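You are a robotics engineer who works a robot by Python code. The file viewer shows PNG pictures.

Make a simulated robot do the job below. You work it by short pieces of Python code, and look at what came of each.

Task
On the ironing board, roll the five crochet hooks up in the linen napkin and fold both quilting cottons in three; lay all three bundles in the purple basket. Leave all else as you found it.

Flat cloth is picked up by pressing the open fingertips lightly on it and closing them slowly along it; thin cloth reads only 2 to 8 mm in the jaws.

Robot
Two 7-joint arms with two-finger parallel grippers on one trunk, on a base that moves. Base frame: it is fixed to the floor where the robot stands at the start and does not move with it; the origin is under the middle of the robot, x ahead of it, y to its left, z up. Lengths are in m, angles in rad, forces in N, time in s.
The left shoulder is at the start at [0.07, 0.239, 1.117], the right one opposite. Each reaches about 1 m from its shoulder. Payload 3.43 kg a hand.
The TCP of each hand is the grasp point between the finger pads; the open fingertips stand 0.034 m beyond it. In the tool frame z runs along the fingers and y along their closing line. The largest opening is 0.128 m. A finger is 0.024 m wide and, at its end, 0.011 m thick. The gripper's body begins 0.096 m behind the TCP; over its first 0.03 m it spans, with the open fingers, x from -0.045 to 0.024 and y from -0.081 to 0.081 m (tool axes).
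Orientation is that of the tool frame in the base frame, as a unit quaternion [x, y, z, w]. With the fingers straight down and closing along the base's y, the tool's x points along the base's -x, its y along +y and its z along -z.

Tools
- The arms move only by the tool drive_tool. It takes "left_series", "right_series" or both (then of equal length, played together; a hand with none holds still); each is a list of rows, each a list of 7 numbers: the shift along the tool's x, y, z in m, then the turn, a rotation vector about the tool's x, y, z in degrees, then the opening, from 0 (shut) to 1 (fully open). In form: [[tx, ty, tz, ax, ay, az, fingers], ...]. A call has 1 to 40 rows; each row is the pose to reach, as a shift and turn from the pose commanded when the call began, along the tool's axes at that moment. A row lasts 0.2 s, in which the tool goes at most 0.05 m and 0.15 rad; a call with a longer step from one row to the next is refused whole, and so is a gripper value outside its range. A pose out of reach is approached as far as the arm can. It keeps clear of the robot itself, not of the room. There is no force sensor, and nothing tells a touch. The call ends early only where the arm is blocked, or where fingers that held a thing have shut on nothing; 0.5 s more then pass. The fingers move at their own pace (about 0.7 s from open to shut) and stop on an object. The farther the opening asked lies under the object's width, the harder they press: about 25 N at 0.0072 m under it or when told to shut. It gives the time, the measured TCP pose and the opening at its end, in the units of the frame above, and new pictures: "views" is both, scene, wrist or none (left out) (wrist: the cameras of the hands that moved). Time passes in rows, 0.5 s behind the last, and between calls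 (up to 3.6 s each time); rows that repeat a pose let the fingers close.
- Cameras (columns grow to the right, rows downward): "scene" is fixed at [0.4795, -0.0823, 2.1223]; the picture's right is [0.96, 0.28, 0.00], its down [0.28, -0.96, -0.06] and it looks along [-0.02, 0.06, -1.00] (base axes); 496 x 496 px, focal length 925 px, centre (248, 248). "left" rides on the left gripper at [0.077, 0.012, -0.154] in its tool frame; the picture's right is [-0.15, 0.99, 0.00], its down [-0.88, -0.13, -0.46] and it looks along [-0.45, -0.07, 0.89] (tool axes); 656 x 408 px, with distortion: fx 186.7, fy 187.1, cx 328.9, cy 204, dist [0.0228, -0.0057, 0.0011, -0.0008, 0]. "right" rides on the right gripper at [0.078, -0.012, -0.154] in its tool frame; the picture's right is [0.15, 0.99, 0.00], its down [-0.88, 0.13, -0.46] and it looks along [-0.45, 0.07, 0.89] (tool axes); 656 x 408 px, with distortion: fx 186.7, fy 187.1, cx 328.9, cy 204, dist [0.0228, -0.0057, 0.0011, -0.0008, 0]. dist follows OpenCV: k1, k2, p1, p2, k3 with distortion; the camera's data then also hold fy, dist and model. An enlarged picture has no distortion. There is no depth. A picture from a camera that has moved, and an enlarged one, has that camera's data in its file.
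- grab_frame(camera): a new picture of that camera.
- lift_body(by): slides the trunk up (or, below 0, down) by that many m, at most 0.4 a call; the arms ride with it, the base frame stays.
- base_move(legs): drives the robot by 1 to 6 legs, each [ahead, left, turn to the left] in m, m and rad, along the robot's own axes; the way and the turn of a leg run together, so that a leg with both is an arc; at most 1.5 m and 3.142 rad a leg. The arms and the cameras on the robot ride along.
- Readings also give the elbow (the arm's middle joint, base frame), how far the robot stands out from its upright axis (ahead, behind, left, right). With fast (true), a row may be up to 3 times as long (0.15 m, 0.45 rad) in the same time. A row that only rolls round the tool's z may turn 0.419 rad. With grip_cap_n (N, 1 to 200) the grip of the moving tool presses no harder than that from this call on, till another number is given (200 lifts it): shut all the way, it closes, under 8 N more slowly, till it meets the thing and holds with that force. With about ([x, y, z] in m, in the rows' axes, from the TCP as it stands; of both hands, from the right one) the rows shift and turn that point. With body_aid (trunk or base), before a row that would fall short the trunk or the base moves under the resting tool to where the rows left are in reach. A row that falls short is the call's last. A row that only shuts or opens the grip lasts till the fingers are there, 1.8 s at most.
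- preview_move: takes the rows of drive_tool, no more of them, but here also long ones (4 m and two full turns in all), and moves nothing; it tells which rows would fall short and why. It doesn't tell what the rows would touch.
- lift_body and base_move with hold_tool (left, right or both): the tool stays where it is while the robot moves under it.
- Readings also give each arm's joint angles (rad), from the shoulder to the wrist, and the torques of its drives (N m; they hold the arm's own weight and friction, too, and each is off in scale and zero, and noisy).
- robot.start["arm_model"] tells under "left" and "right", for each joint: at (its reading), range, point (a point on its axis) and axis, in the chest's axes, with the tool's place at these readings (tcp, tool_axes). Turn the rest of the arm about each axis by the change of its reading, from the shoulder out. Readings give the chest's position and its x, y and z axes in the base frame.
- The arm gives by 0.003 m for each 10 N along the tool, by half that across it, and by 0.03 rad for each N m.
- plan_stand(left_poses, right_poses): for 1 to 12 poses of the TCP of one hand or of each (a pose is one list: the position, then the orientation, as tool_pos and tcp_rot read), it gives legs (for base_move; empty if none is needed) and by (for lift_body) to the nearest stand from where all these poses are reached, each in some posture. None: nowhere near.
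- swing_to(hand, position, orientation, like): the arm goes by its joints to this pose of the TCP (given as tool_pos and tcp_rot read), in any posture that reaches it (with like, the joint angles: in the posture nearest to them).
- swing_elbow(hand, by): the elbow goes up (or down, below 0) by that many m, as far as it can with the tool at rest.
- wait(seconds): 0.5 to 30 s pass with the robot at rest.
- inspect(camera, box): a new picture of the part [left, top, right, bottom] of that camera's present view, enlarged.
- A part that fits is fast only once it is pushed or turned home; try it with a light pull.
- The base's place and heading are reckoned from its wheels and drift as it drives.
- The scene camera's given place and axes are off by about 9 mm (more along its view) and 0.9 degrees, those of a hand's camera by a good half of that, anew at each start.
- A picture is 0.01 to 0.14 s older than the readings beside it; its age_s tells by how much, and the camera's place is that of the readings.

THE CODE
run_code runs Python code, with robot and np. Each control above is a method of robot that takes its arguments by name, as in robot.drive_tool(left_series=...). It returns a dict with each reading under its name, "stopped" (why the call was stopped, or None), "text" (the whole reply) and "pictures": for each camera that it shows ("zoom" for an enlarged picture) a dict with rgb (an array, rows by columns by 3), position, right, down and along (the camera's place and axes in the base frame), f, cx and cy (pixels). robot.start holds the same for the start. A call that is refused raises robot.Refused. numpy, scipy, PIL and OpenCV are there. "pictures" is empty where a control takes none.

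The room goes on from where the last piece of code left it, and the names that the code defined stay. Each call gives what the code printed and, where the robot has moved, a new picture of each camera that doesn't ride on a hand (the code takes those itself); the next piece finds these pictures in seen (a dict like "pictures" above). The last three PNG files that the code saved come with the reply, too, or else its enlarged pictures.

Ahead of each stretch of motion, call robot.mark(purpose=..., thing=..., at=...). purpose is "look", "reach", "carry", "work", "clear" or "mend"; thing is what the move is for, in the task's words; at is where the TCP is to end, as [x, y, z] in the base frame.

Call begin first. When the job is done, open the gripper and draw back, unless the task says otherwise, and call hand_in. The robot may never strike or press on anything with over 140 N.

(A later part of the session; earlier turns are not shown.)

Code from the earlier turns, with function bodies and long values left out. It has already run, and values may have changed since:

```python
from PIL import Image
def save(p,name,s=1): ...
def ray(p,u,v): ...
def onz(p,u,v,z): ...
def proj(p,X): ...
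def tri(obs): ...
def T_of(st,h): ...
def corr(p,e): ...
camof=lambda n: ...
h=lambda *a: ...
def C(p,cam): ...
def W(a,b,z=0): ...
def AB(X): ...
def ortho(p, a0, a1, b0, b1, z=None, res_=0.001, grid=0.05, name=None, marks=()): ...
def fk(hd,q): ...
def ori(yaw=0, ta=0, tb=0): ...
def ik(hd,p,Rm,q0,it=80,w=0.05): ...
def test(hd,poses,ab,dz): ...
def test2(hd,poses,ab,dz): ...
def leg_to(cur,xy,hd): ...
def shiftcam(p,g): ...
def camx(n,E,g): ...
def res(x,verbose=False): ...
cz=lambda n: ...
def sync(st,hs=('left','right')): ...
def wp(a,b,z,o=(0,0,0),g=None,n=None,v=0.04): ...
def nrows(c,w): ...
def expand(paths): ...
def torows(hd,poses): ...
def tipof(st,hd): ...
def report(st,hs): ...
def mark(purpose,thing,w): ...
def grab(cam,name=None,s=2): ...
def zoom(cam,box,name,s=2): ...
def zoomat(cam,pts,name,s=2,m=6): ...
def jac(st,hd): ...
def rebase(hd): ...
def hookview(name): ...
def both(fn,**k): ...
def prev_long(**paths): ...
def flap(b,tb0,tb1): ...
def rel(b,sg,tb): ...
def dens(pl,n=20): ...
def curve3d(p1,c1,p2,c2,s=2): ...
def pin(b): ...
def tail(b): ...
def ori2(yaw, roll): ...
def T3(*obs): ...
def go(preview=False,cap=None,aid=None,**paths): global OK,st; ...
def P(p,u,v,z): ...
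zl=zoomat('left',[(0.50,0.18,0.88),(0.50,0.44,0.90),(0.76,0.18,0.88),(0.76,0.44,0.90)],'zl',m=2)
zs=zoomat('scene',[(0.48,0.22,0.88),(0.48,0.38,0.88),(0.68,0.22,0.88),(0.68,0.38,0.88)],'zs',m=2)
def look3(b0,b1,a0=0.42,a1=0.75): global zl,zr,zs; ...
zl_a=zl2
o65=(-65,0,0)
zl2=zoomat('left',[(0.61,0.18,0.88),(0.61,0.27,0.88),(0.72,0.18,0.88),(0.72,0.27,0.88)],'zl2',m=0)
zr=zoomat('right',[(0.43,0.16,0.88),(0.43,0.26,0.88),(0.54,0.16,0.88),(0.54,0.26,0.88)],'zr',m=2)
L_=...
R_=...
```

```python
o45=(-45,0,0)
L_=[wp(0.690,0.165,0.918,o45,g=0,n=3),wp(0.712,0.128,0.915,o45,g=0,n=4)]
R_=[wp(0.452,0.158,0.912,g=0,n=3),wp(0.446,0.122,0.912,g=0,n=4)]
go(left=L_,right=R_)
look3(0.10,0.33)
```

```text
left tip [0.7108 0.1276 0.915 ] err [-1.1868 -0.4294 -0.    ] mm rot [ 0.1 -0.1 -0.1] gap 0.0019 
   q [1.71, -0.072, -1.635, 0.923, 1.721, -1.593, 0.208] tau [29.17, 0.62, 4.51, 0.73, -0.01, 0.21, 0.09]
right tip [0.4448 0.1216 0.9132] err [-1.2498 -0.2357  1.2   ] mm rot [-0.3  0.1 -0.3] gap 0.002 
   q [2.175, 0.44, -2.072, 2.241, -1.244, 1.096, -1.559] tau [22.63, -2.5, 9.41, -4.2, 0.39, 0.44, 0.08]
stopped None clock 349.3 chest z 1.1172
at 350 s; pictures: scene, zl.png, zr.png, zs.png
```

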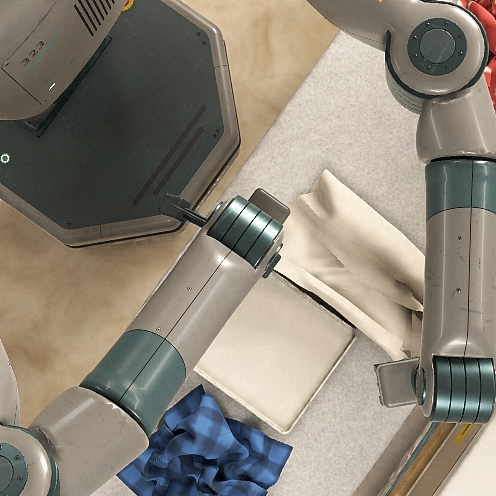

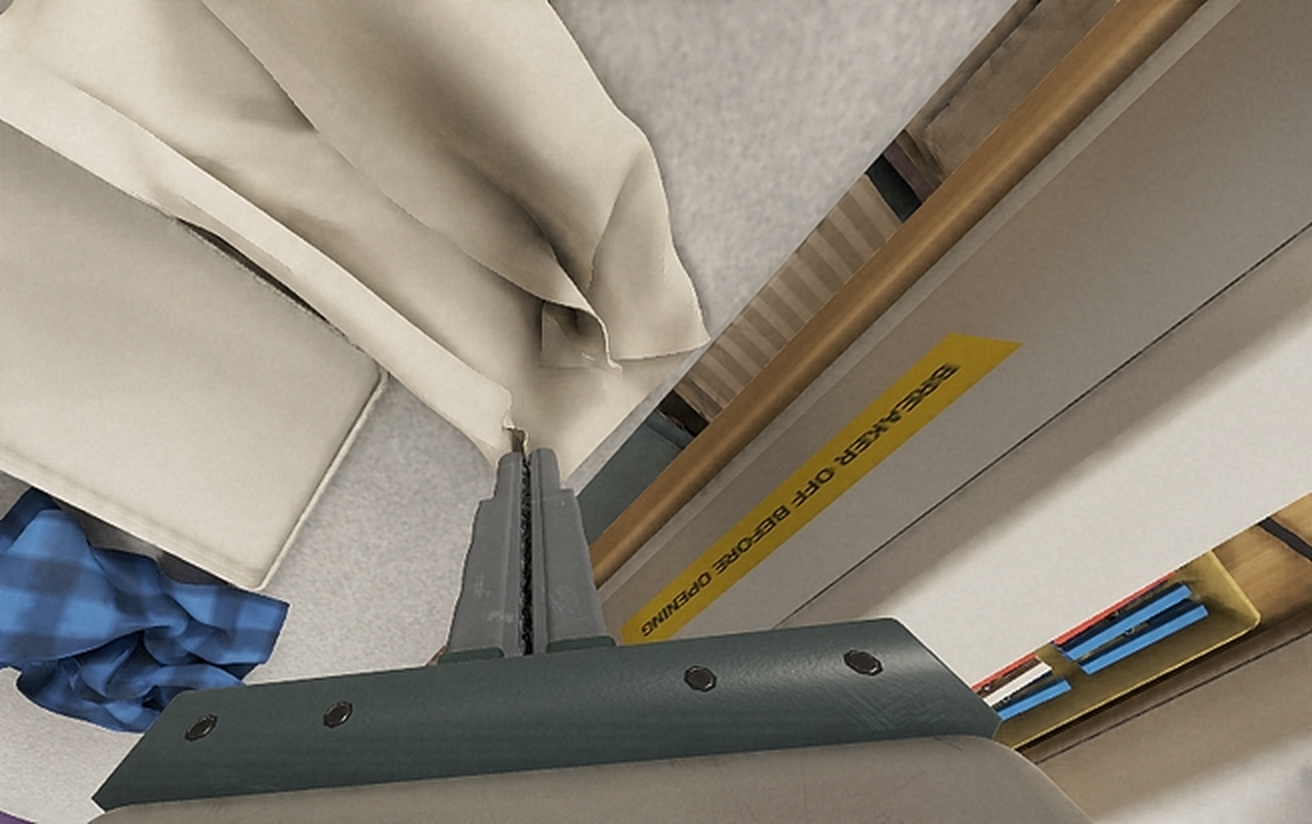

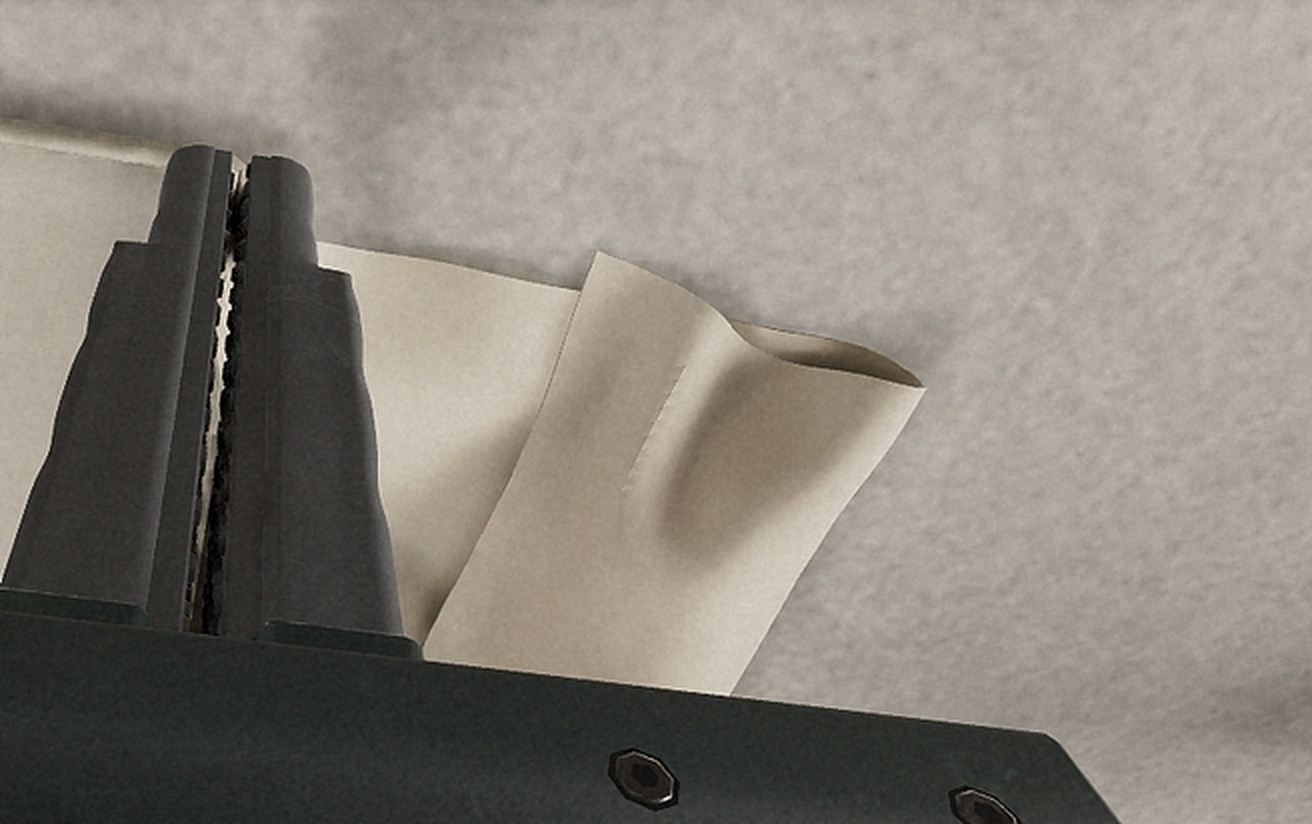

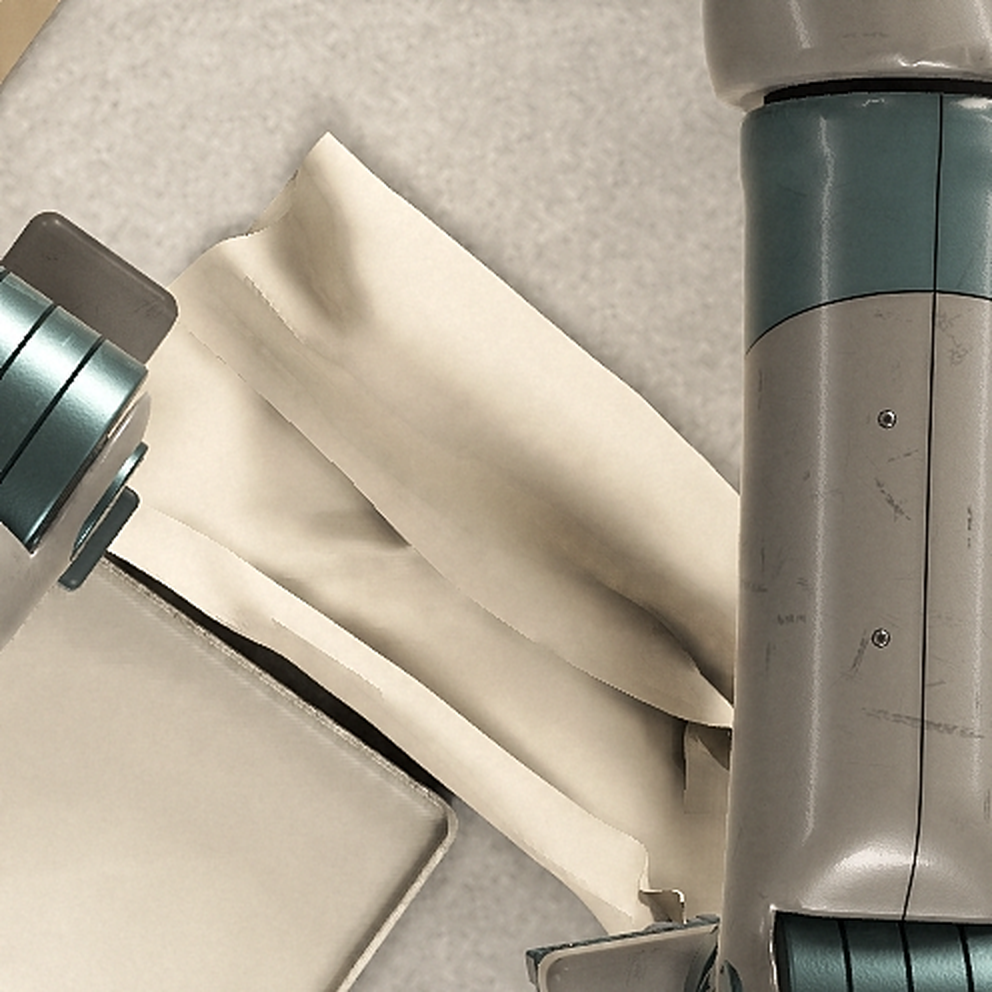

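```python
pl=grab('left')
im1=ortho(zs,0.43,0.76,0.09,0.33,z=0.89,res_=0.0004,grid=0.01)
im2=ortho(zl,0.43,0.76,0.09,0.33,z=0.89,res_=0.0004,grid=0.01)
im=Image.new('RGB',(im1.width*2,im1.height)); im.paste(im1,(0,0)); im.paste(im2,(im1.width,0)); im.save('o.png')
```

```text
at 350 s; pictures: o.png
```

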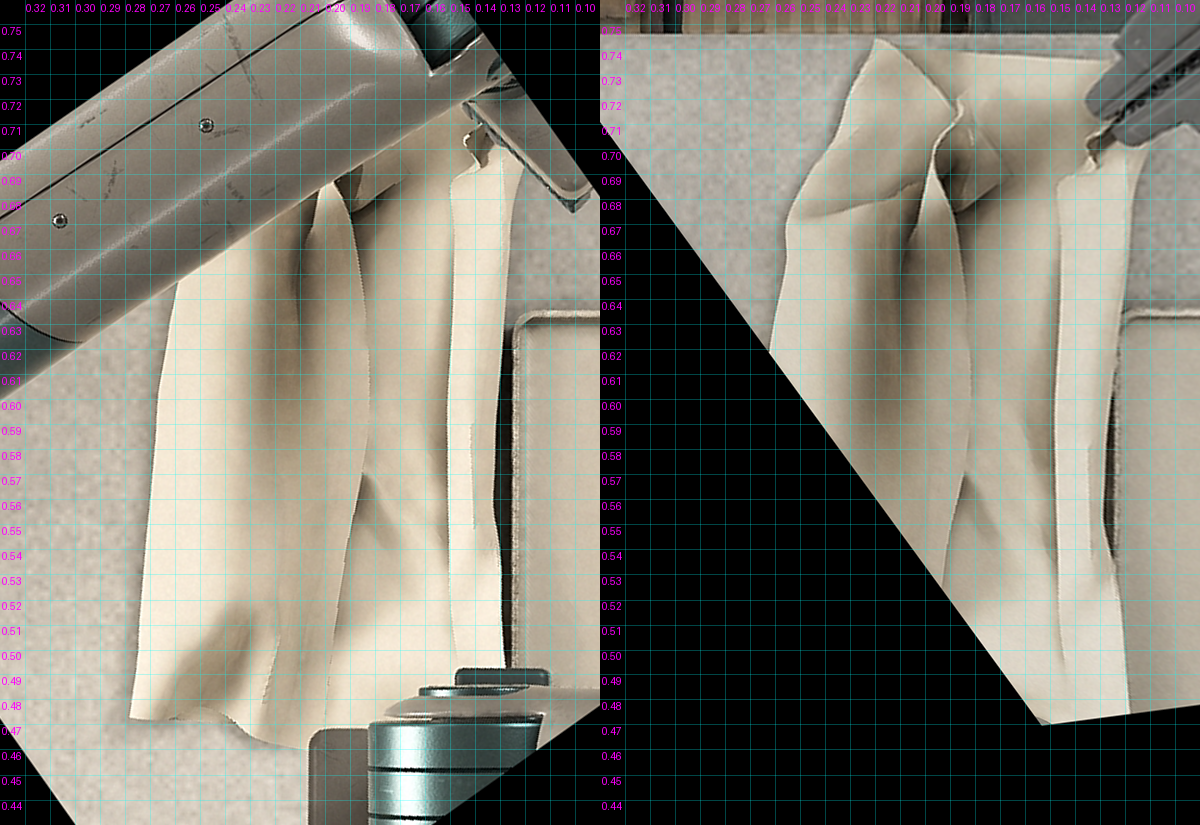

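```python
o60=(-60,0,0)
L_=[wp(0.688,0.092,0.915,o45,g=0,n=4),wp(0.690,0.110,0.947,o45,g=0,n=3),wp(0.692,0.150,0.980,o60,g=0,n=3),wp(0.692,0.205,1.000,o60,g=0,n=5)]
R_=[wp(0.422,0.078,0.914,g=0,n=4),wp(0.424,0.100,0.947,g=0,n=3),wp(0.426,0.145,0.982,g=0,n=3),wp(0.426,0.205,1.003,g=0,n=5)]
mark('work','linen napkin (wrap its tail over)',R_[-1])
go(left=L_,right=R_)
look3(0.14,0.31)
```

```text
left tip [0.6917 0.2051 1.0001] err [-0.2993  0.0691  0.1   ] mm rot [ 0.1 -0.1 -0.1] gap 0.0019 
   q [1.817, 0.122, -1.564, 1.147, 1.773, -1.703, -0.009] tau [29.49, 0.71, 5.69, -0.57, 0.13, -0.1, -0.06]
right tip [0.4256 0.2048 1.0034] err [-0.4049  0.115   0.4   ] mm rot [-0.4  0.2 -0.4] gap 0.0019 
   q [2.299, 0.276, -1.909, 2.098, -0.983, 1.182, -1.562] tau [21.01, 0.99, 9.74, -5.8, 0.21, 0.2, 0.11]
stopped None clock 353.4 chest z 1.1173
at 353 s; pictures: scene, zl.png, zr.png, zs.png
```

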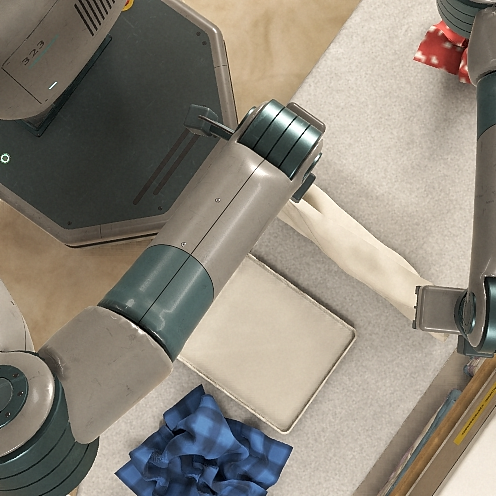

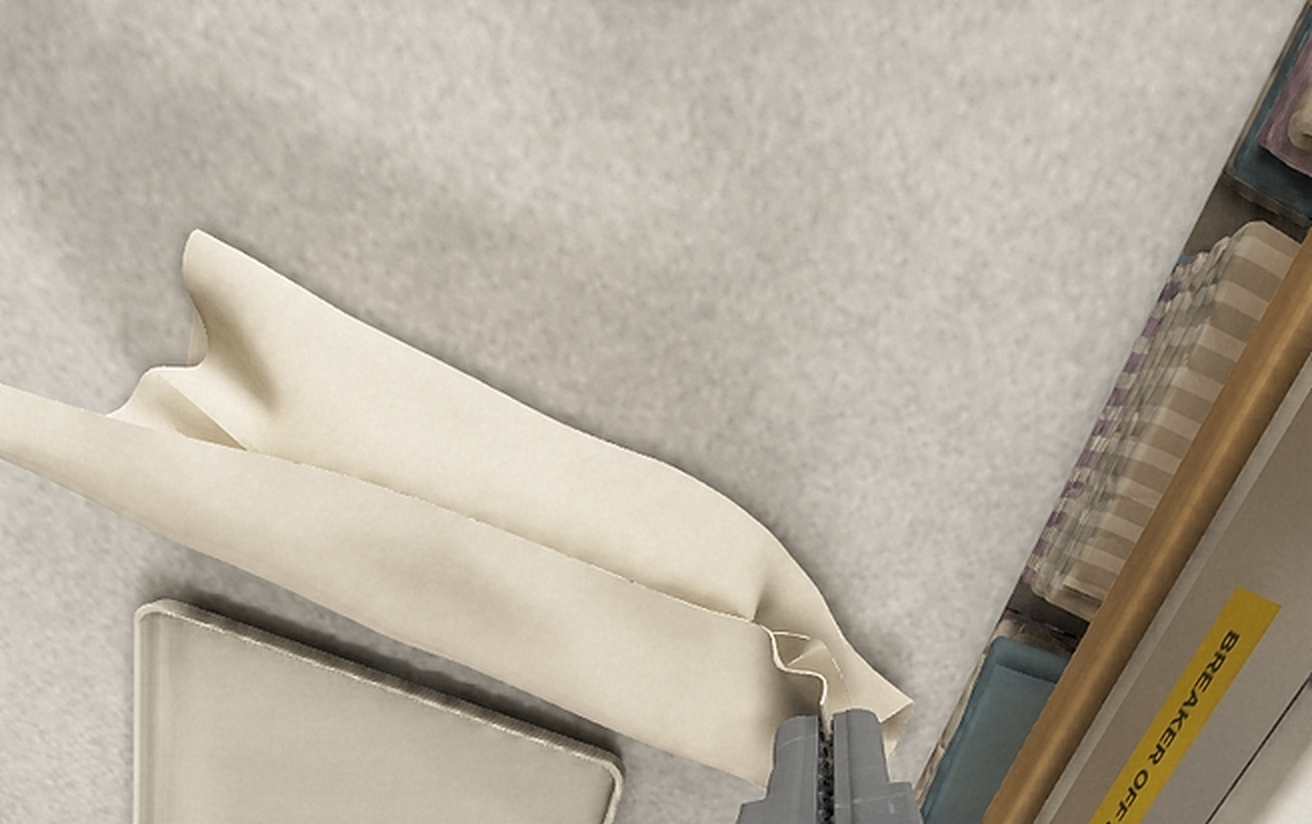

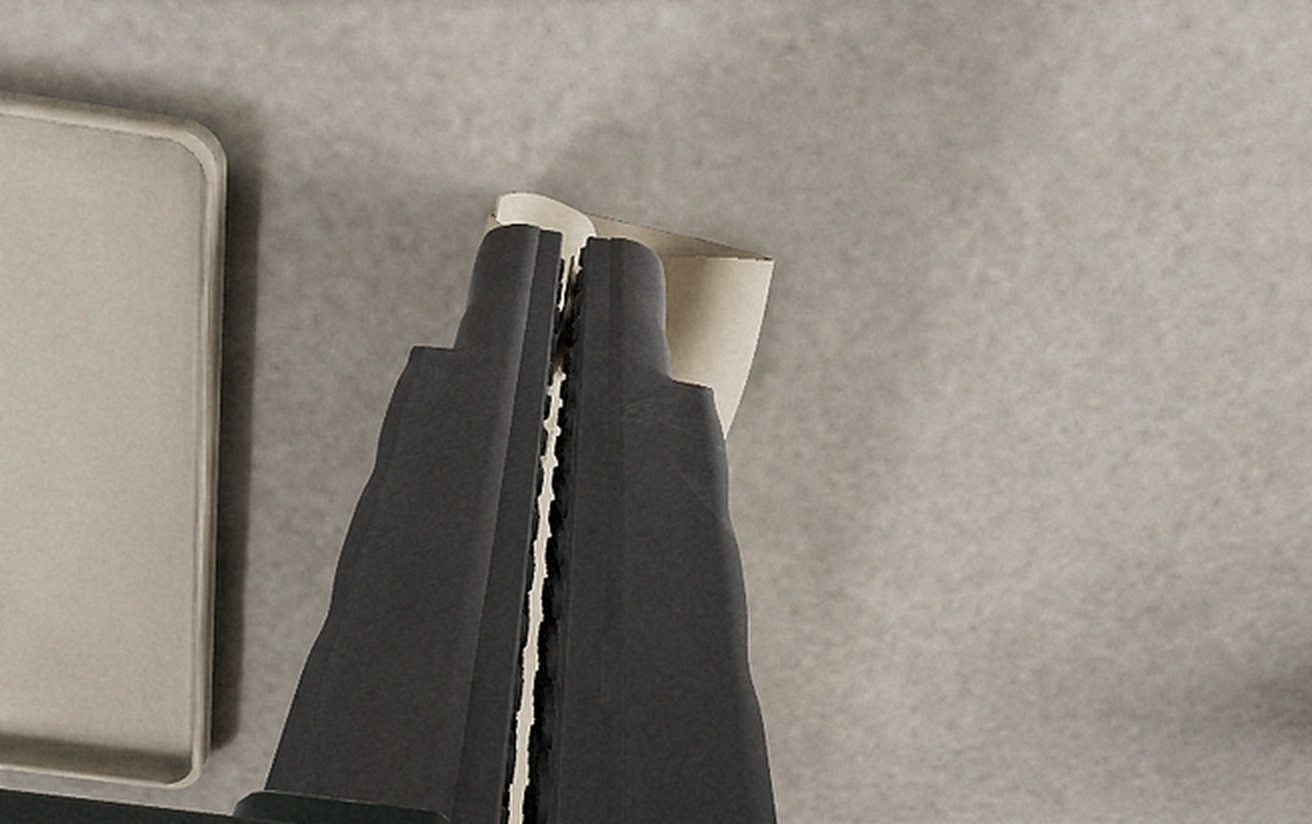

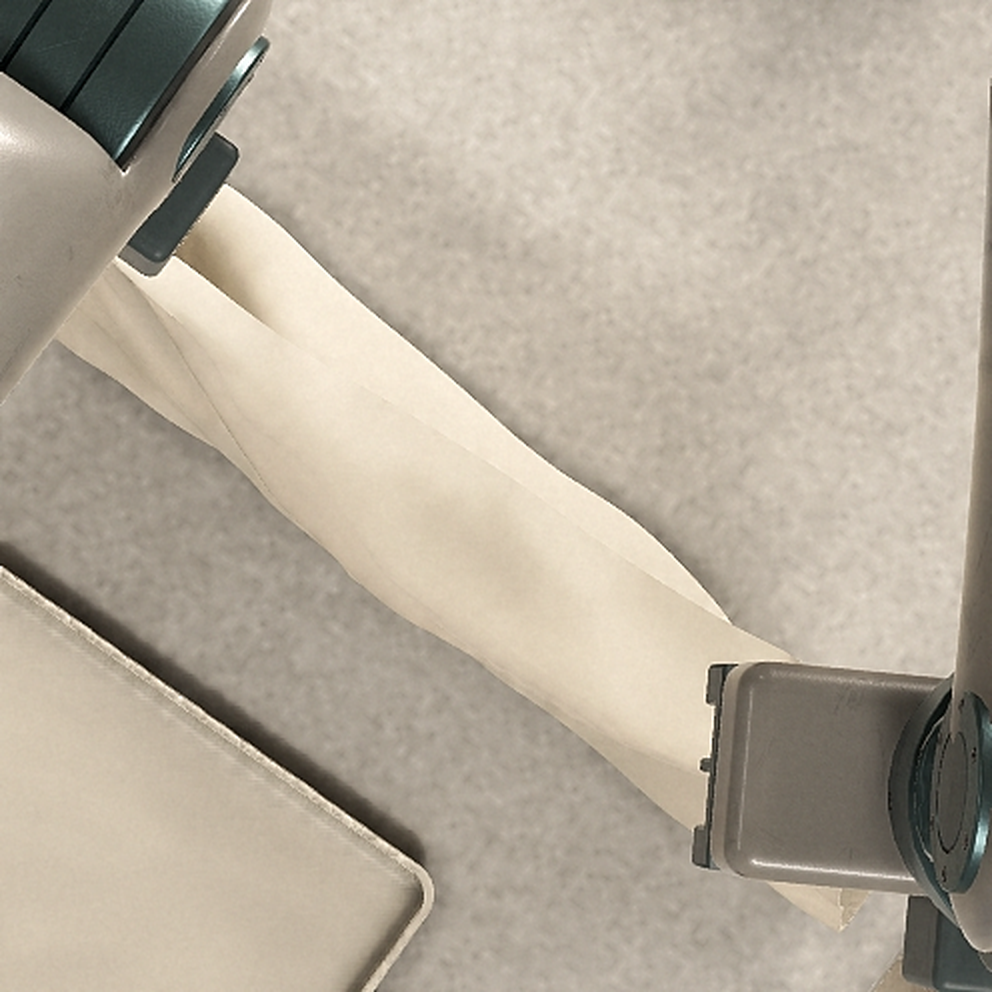

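```python
print('-b outline',[P(zs,u,v,0.89) for u,v in ((62,343),(215,447),(350,577),(480,655),(600,750),(690,827))])
print('+b outline',[P(zs,u,v,0.895) for u,v in ((228,185),(400,330),(540,460),(640,525),(725,620))])
print('+b outline L',[P(zl,u,v,0.895) for u,v in ((197,231),(400,345),(580,430),(680,470),(770,535))])
print('near +b fold',T3((zr,773,260),(zl,197,231)),'crest',T3((zr,520,192),(zl,155,370)))
print('hem corner',T3((zl,755,622),(zs,790,658)))
pl=grab('left','l_now')
```

```text
-b outline [array([0.4581, 0.1875, 0.89  ]), array([0.5106, 0.1885, 0.89  ]), array([0.5631, 0.1805, 0.89  ]), array([0.6059, 0.1837, 0.89  ]), array([0.649 , 0.1814, 0.89  ]), array([0.6822, 0.1783, 0.89  ])]
+b outline [array([0.4706, 0.2511, 0.895 ]), array([0.5341, 0.2455, 0.895 ]), array([0.5876, 0.2383, 0.895 ]), array([0.6212, 0.2396, 0.895 ]), array([0.6561, 0.2314, 0.895 ])]
+b outline L [array([0.4696, 0.2524, 0.895 ]), array([0.5305, 0.2442, 0.895 ]), array([0.5895, 0.2409, 0.895 ]), array([0.6238, 0.2411, 0.895 ]), array([0.6592, 0.2323, 0.895 ])]
near +b fold (array([0.459 , 0.2519, 0.8795]), [0.0012, 0.0012]) crest (array([0.4491, 0.1988, 0.8812]), [0.0061, 0.0061])
hem corner (array([0.6641, 0.2234, 0.9752]), [0.0008, 0.0008])
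at 353 s; pictures: l_now.png
```

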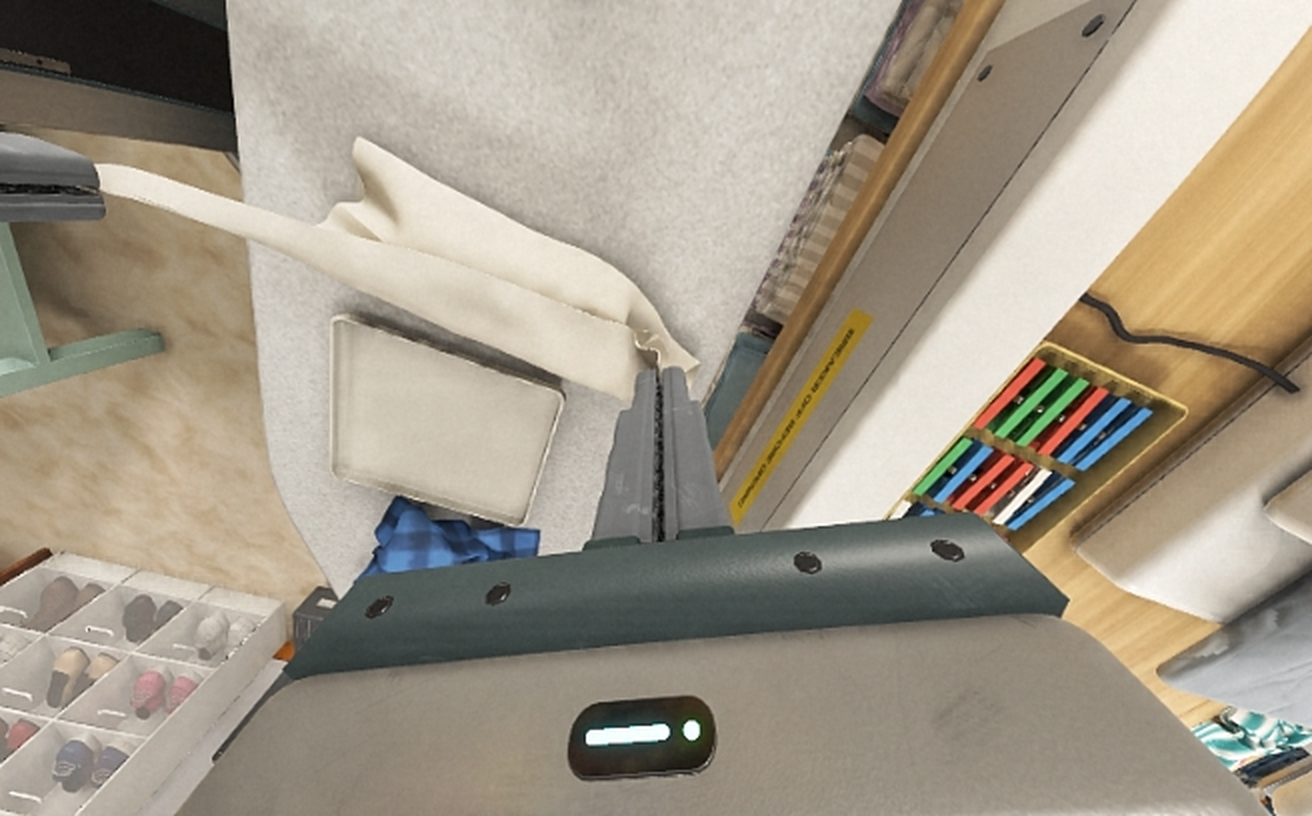

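```python
L_=[wp(0.694,0.222,1.020,(-65,0,-35),g=0,n=5)]
R_=[wp(0.424,0.226,1.023,g=0,n=5)]
go(left=L_,right=R_)
look3(0.15,0.31)
```

```text
left tip [0.6934 0.2227 1.0203] err [-0.6298  0.6768  0.3488] mm rot [0.  0.  0.1] gap 0.0019 
   q [1.625, 0.461, -1.307, 1.391, 1.918, -1.36, -0.18] tau [27.97, -0.31, 6.98, 2.2, 0.73, 0.69, -0.01]
right tip [0.4232 0.2267 1.0239] err [-0.7681  0.9614  0.9   ] mm rot [-0.4  0.2 -0.3] gap 0.0019 
   q [2.314, 0.237, -1.868, 2.042, -0.937, 1.216, -1.566] tau [20.93, 1.67, 9.76, -6.12, 0.33, 0.33, 0.07]
stopped None clock 355.1 chest z 1.1174
at 356 s; pictures: scene, zl.png, zr.png, zs.png
```

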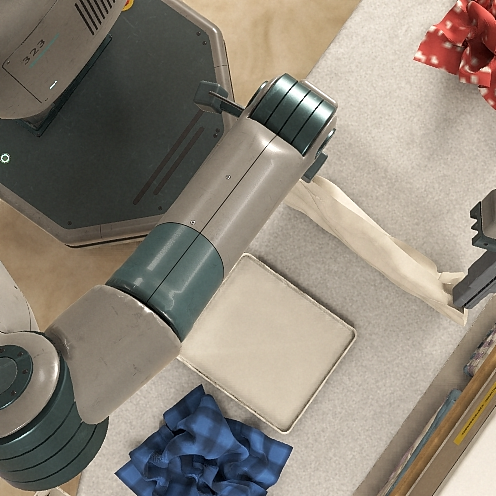

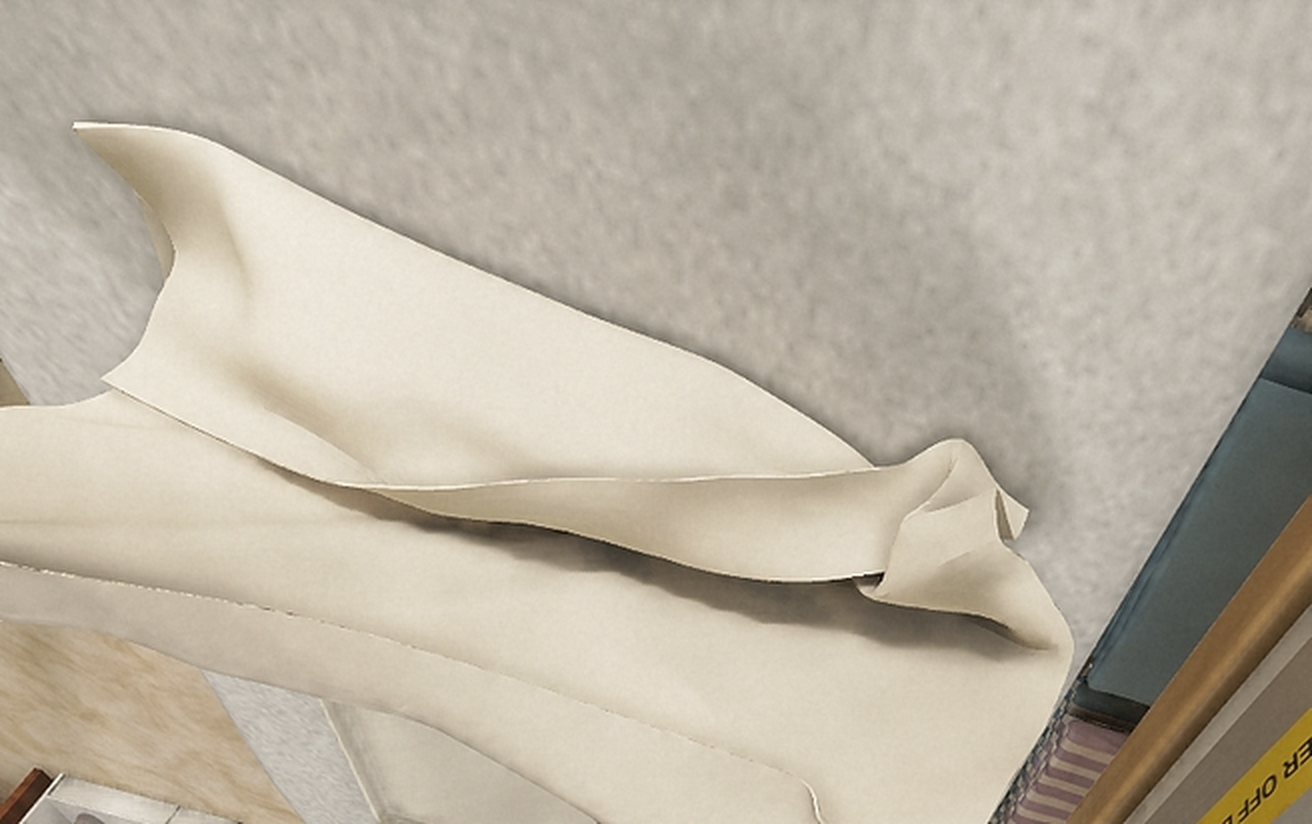

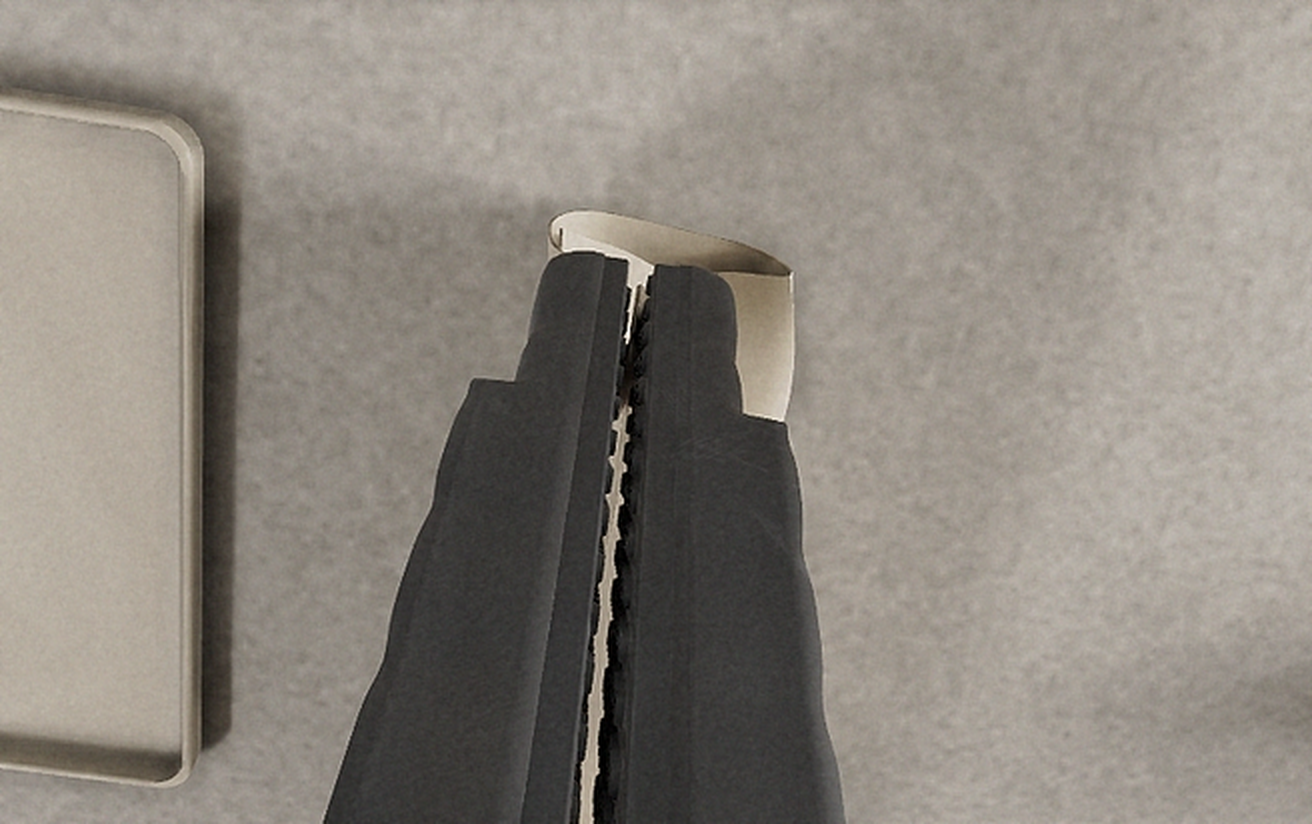

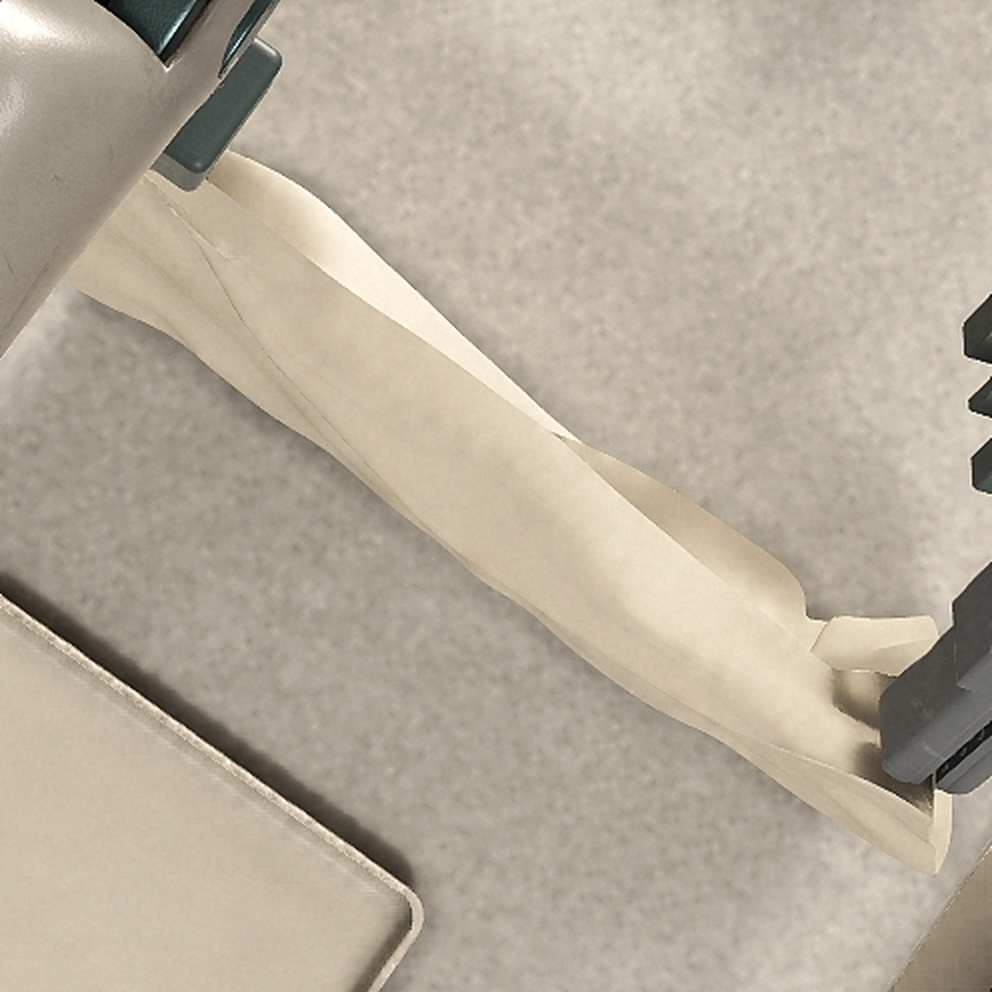

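```python
L_=[wp(0.693,0.170,1.000,(-60,0,-15),g=0,n=3),wp(0.692,0.120,0.955,(-55,0,0),g=0,n=3),wp(0.690,0.100,0.892,(-55,0,0),g=0,n=3)]
R_=[wp(0.425,0.170,1.003,g=0,n=3),wp(0.426,0.115,0.955,g=0,n=3),wp(0.428,0.095,0.900,g=0,n=3)]
mark('mend','napkin flap (turn its edge down)',L_[-1])
go(left=L_,right=R_)
look3(0.09,0.29)
```

```text
left tip [0.6892 0.0998 0.892 ] err [-0.7629 -0.1914  0.    ] mm rot [ 0.   0.  -0.1] gap 0.0019 
   q [1.693, -0.099, -1.662, 0.972, 1.726, -1.552, 0.11] tau [28.57, 0.53, 5.48, 0.32, 0.01, 0.07, -0.02]
right tip [0.4274 0.0945 0.9009] err [-0.6105 -0.2835  0.9   ] mm rot [-0.3  0.2 -0.3] gap 0.0019 
   q [2.185, 0.496, -2.115, 2.323, -1.297, 1.073, -1.531] tau [21.12, -3.02, 9.33, -3.97, 0.24, 0.34, 0.0]
stopped None clock 359.5 chest z 1.1168
at 359 s; pictures: scene, zl.png, zr.png, zs.png
```

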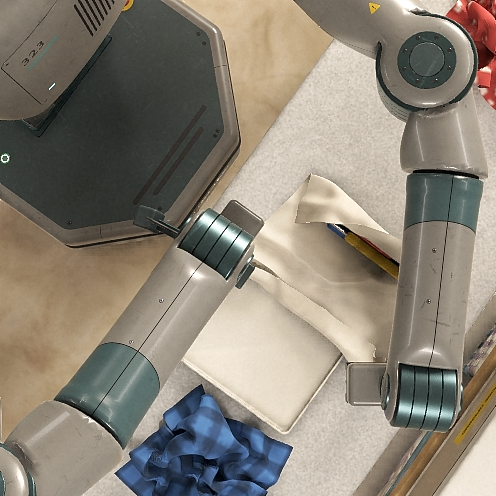

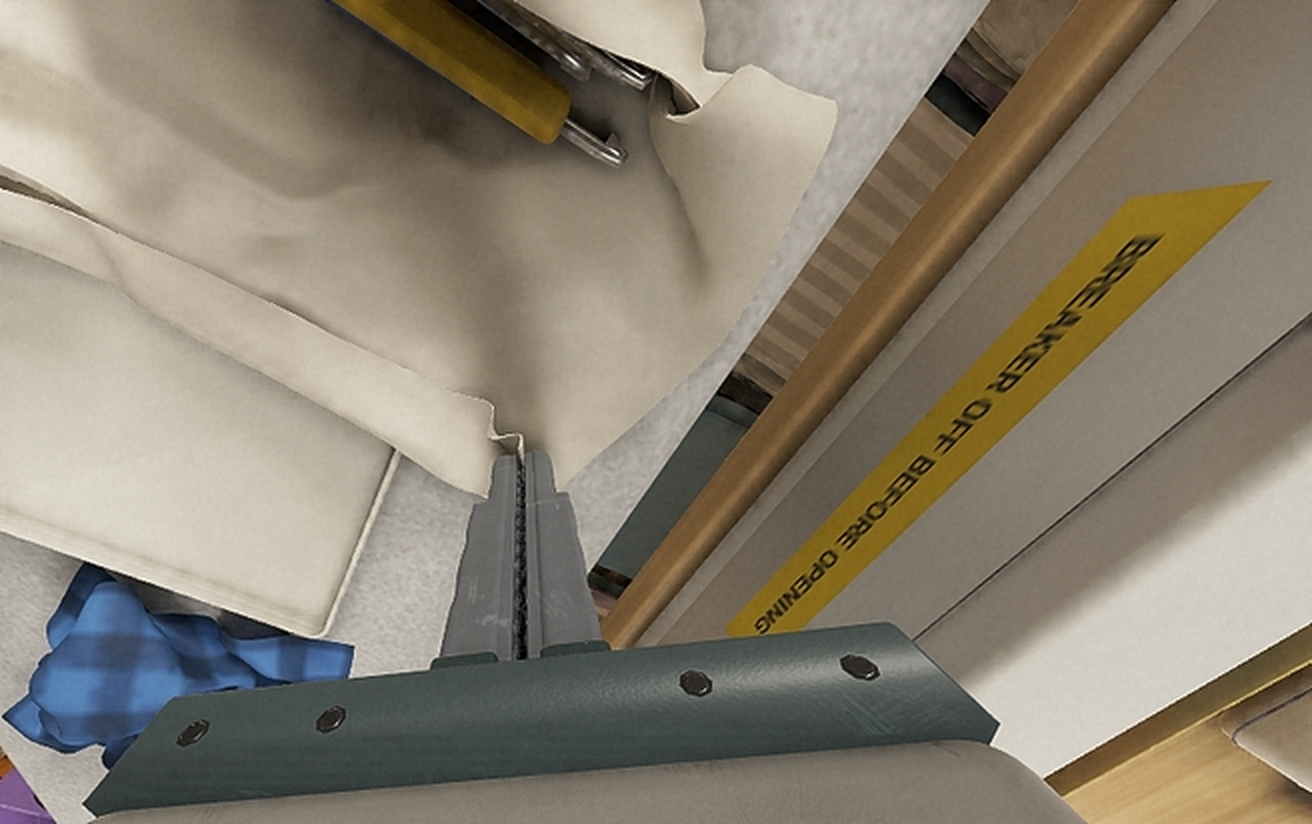

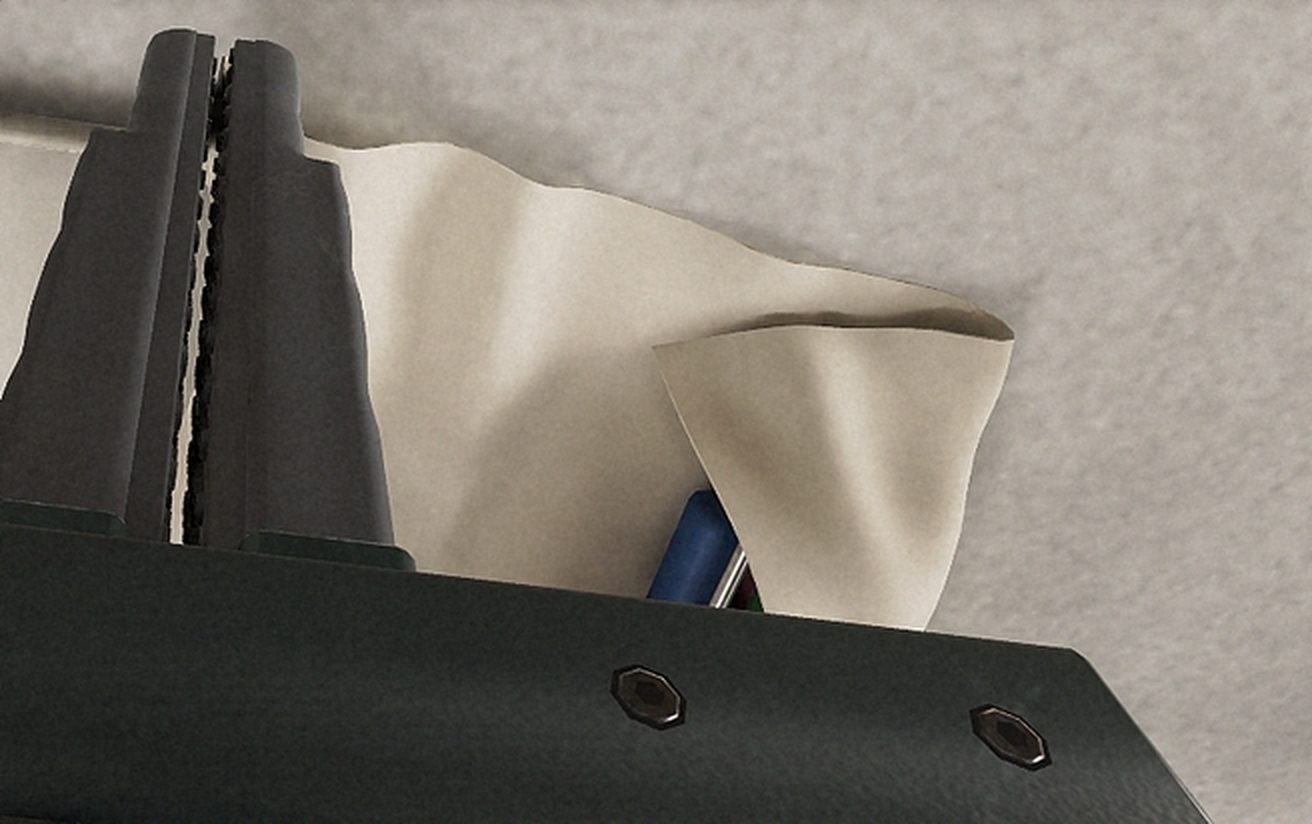

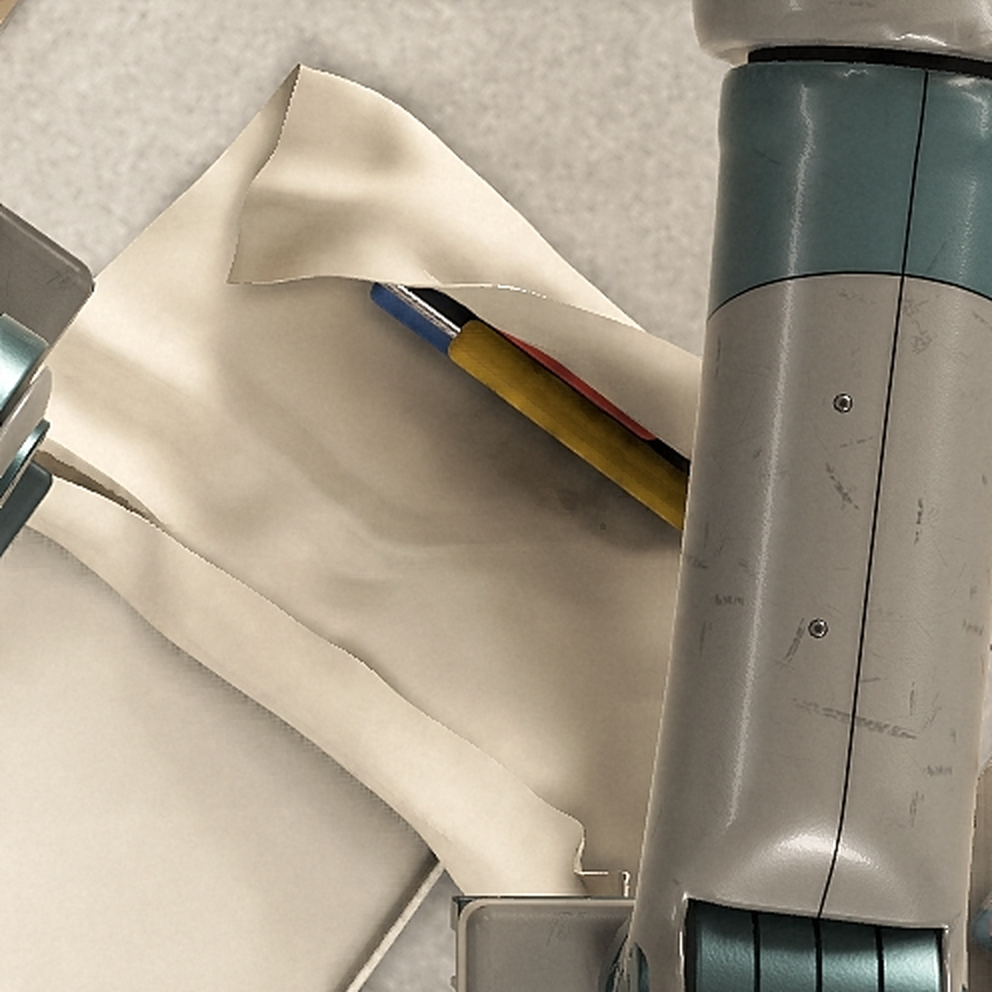

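```python
L_=[wp(0.690,0.100,0.890,(-55,0,0),g=0.03,n=2),wp(0.694,0.105,0.93,(-55,0,0),g=0.034,n=2),wp(0.700,0.235,0.975,(-20,0,0),g=0.05,n=4)]
mark('mend','napkin flap (turn its edge down)',L_[-1])
go(left=L_)
zl=zoomat('left',[(0.52,0.16,0.88),(0.52,0.31,0.90),(0.76,0.16,0.88),(0.76,0.31,0.90)],'zl',m=2)
zs=zoomat('scene',[(0.47,0.17,0.88),(0.47,0.29,0.88),(0.72,0.17,0.88),(0.72,0.29,0.88)],'zs',m=2)
```

```text
left tip [0.6997 0.2355 0.9753] err [-0.3865  0.4315  0.3   ] mm rot [ 0.  -0.3  0.2] gap 0.0499 
   q [1.822, 0.187, -1.648, 1.199, 1.803, -1.63, 0.665] tau [29.29, -0.72, 5.3, -0.37, 0.26, -0.07, 0.04]
stopped None clock 362.3 chest z 1.116
at 362 s; pictures: scene, zl.png, zs.png
```

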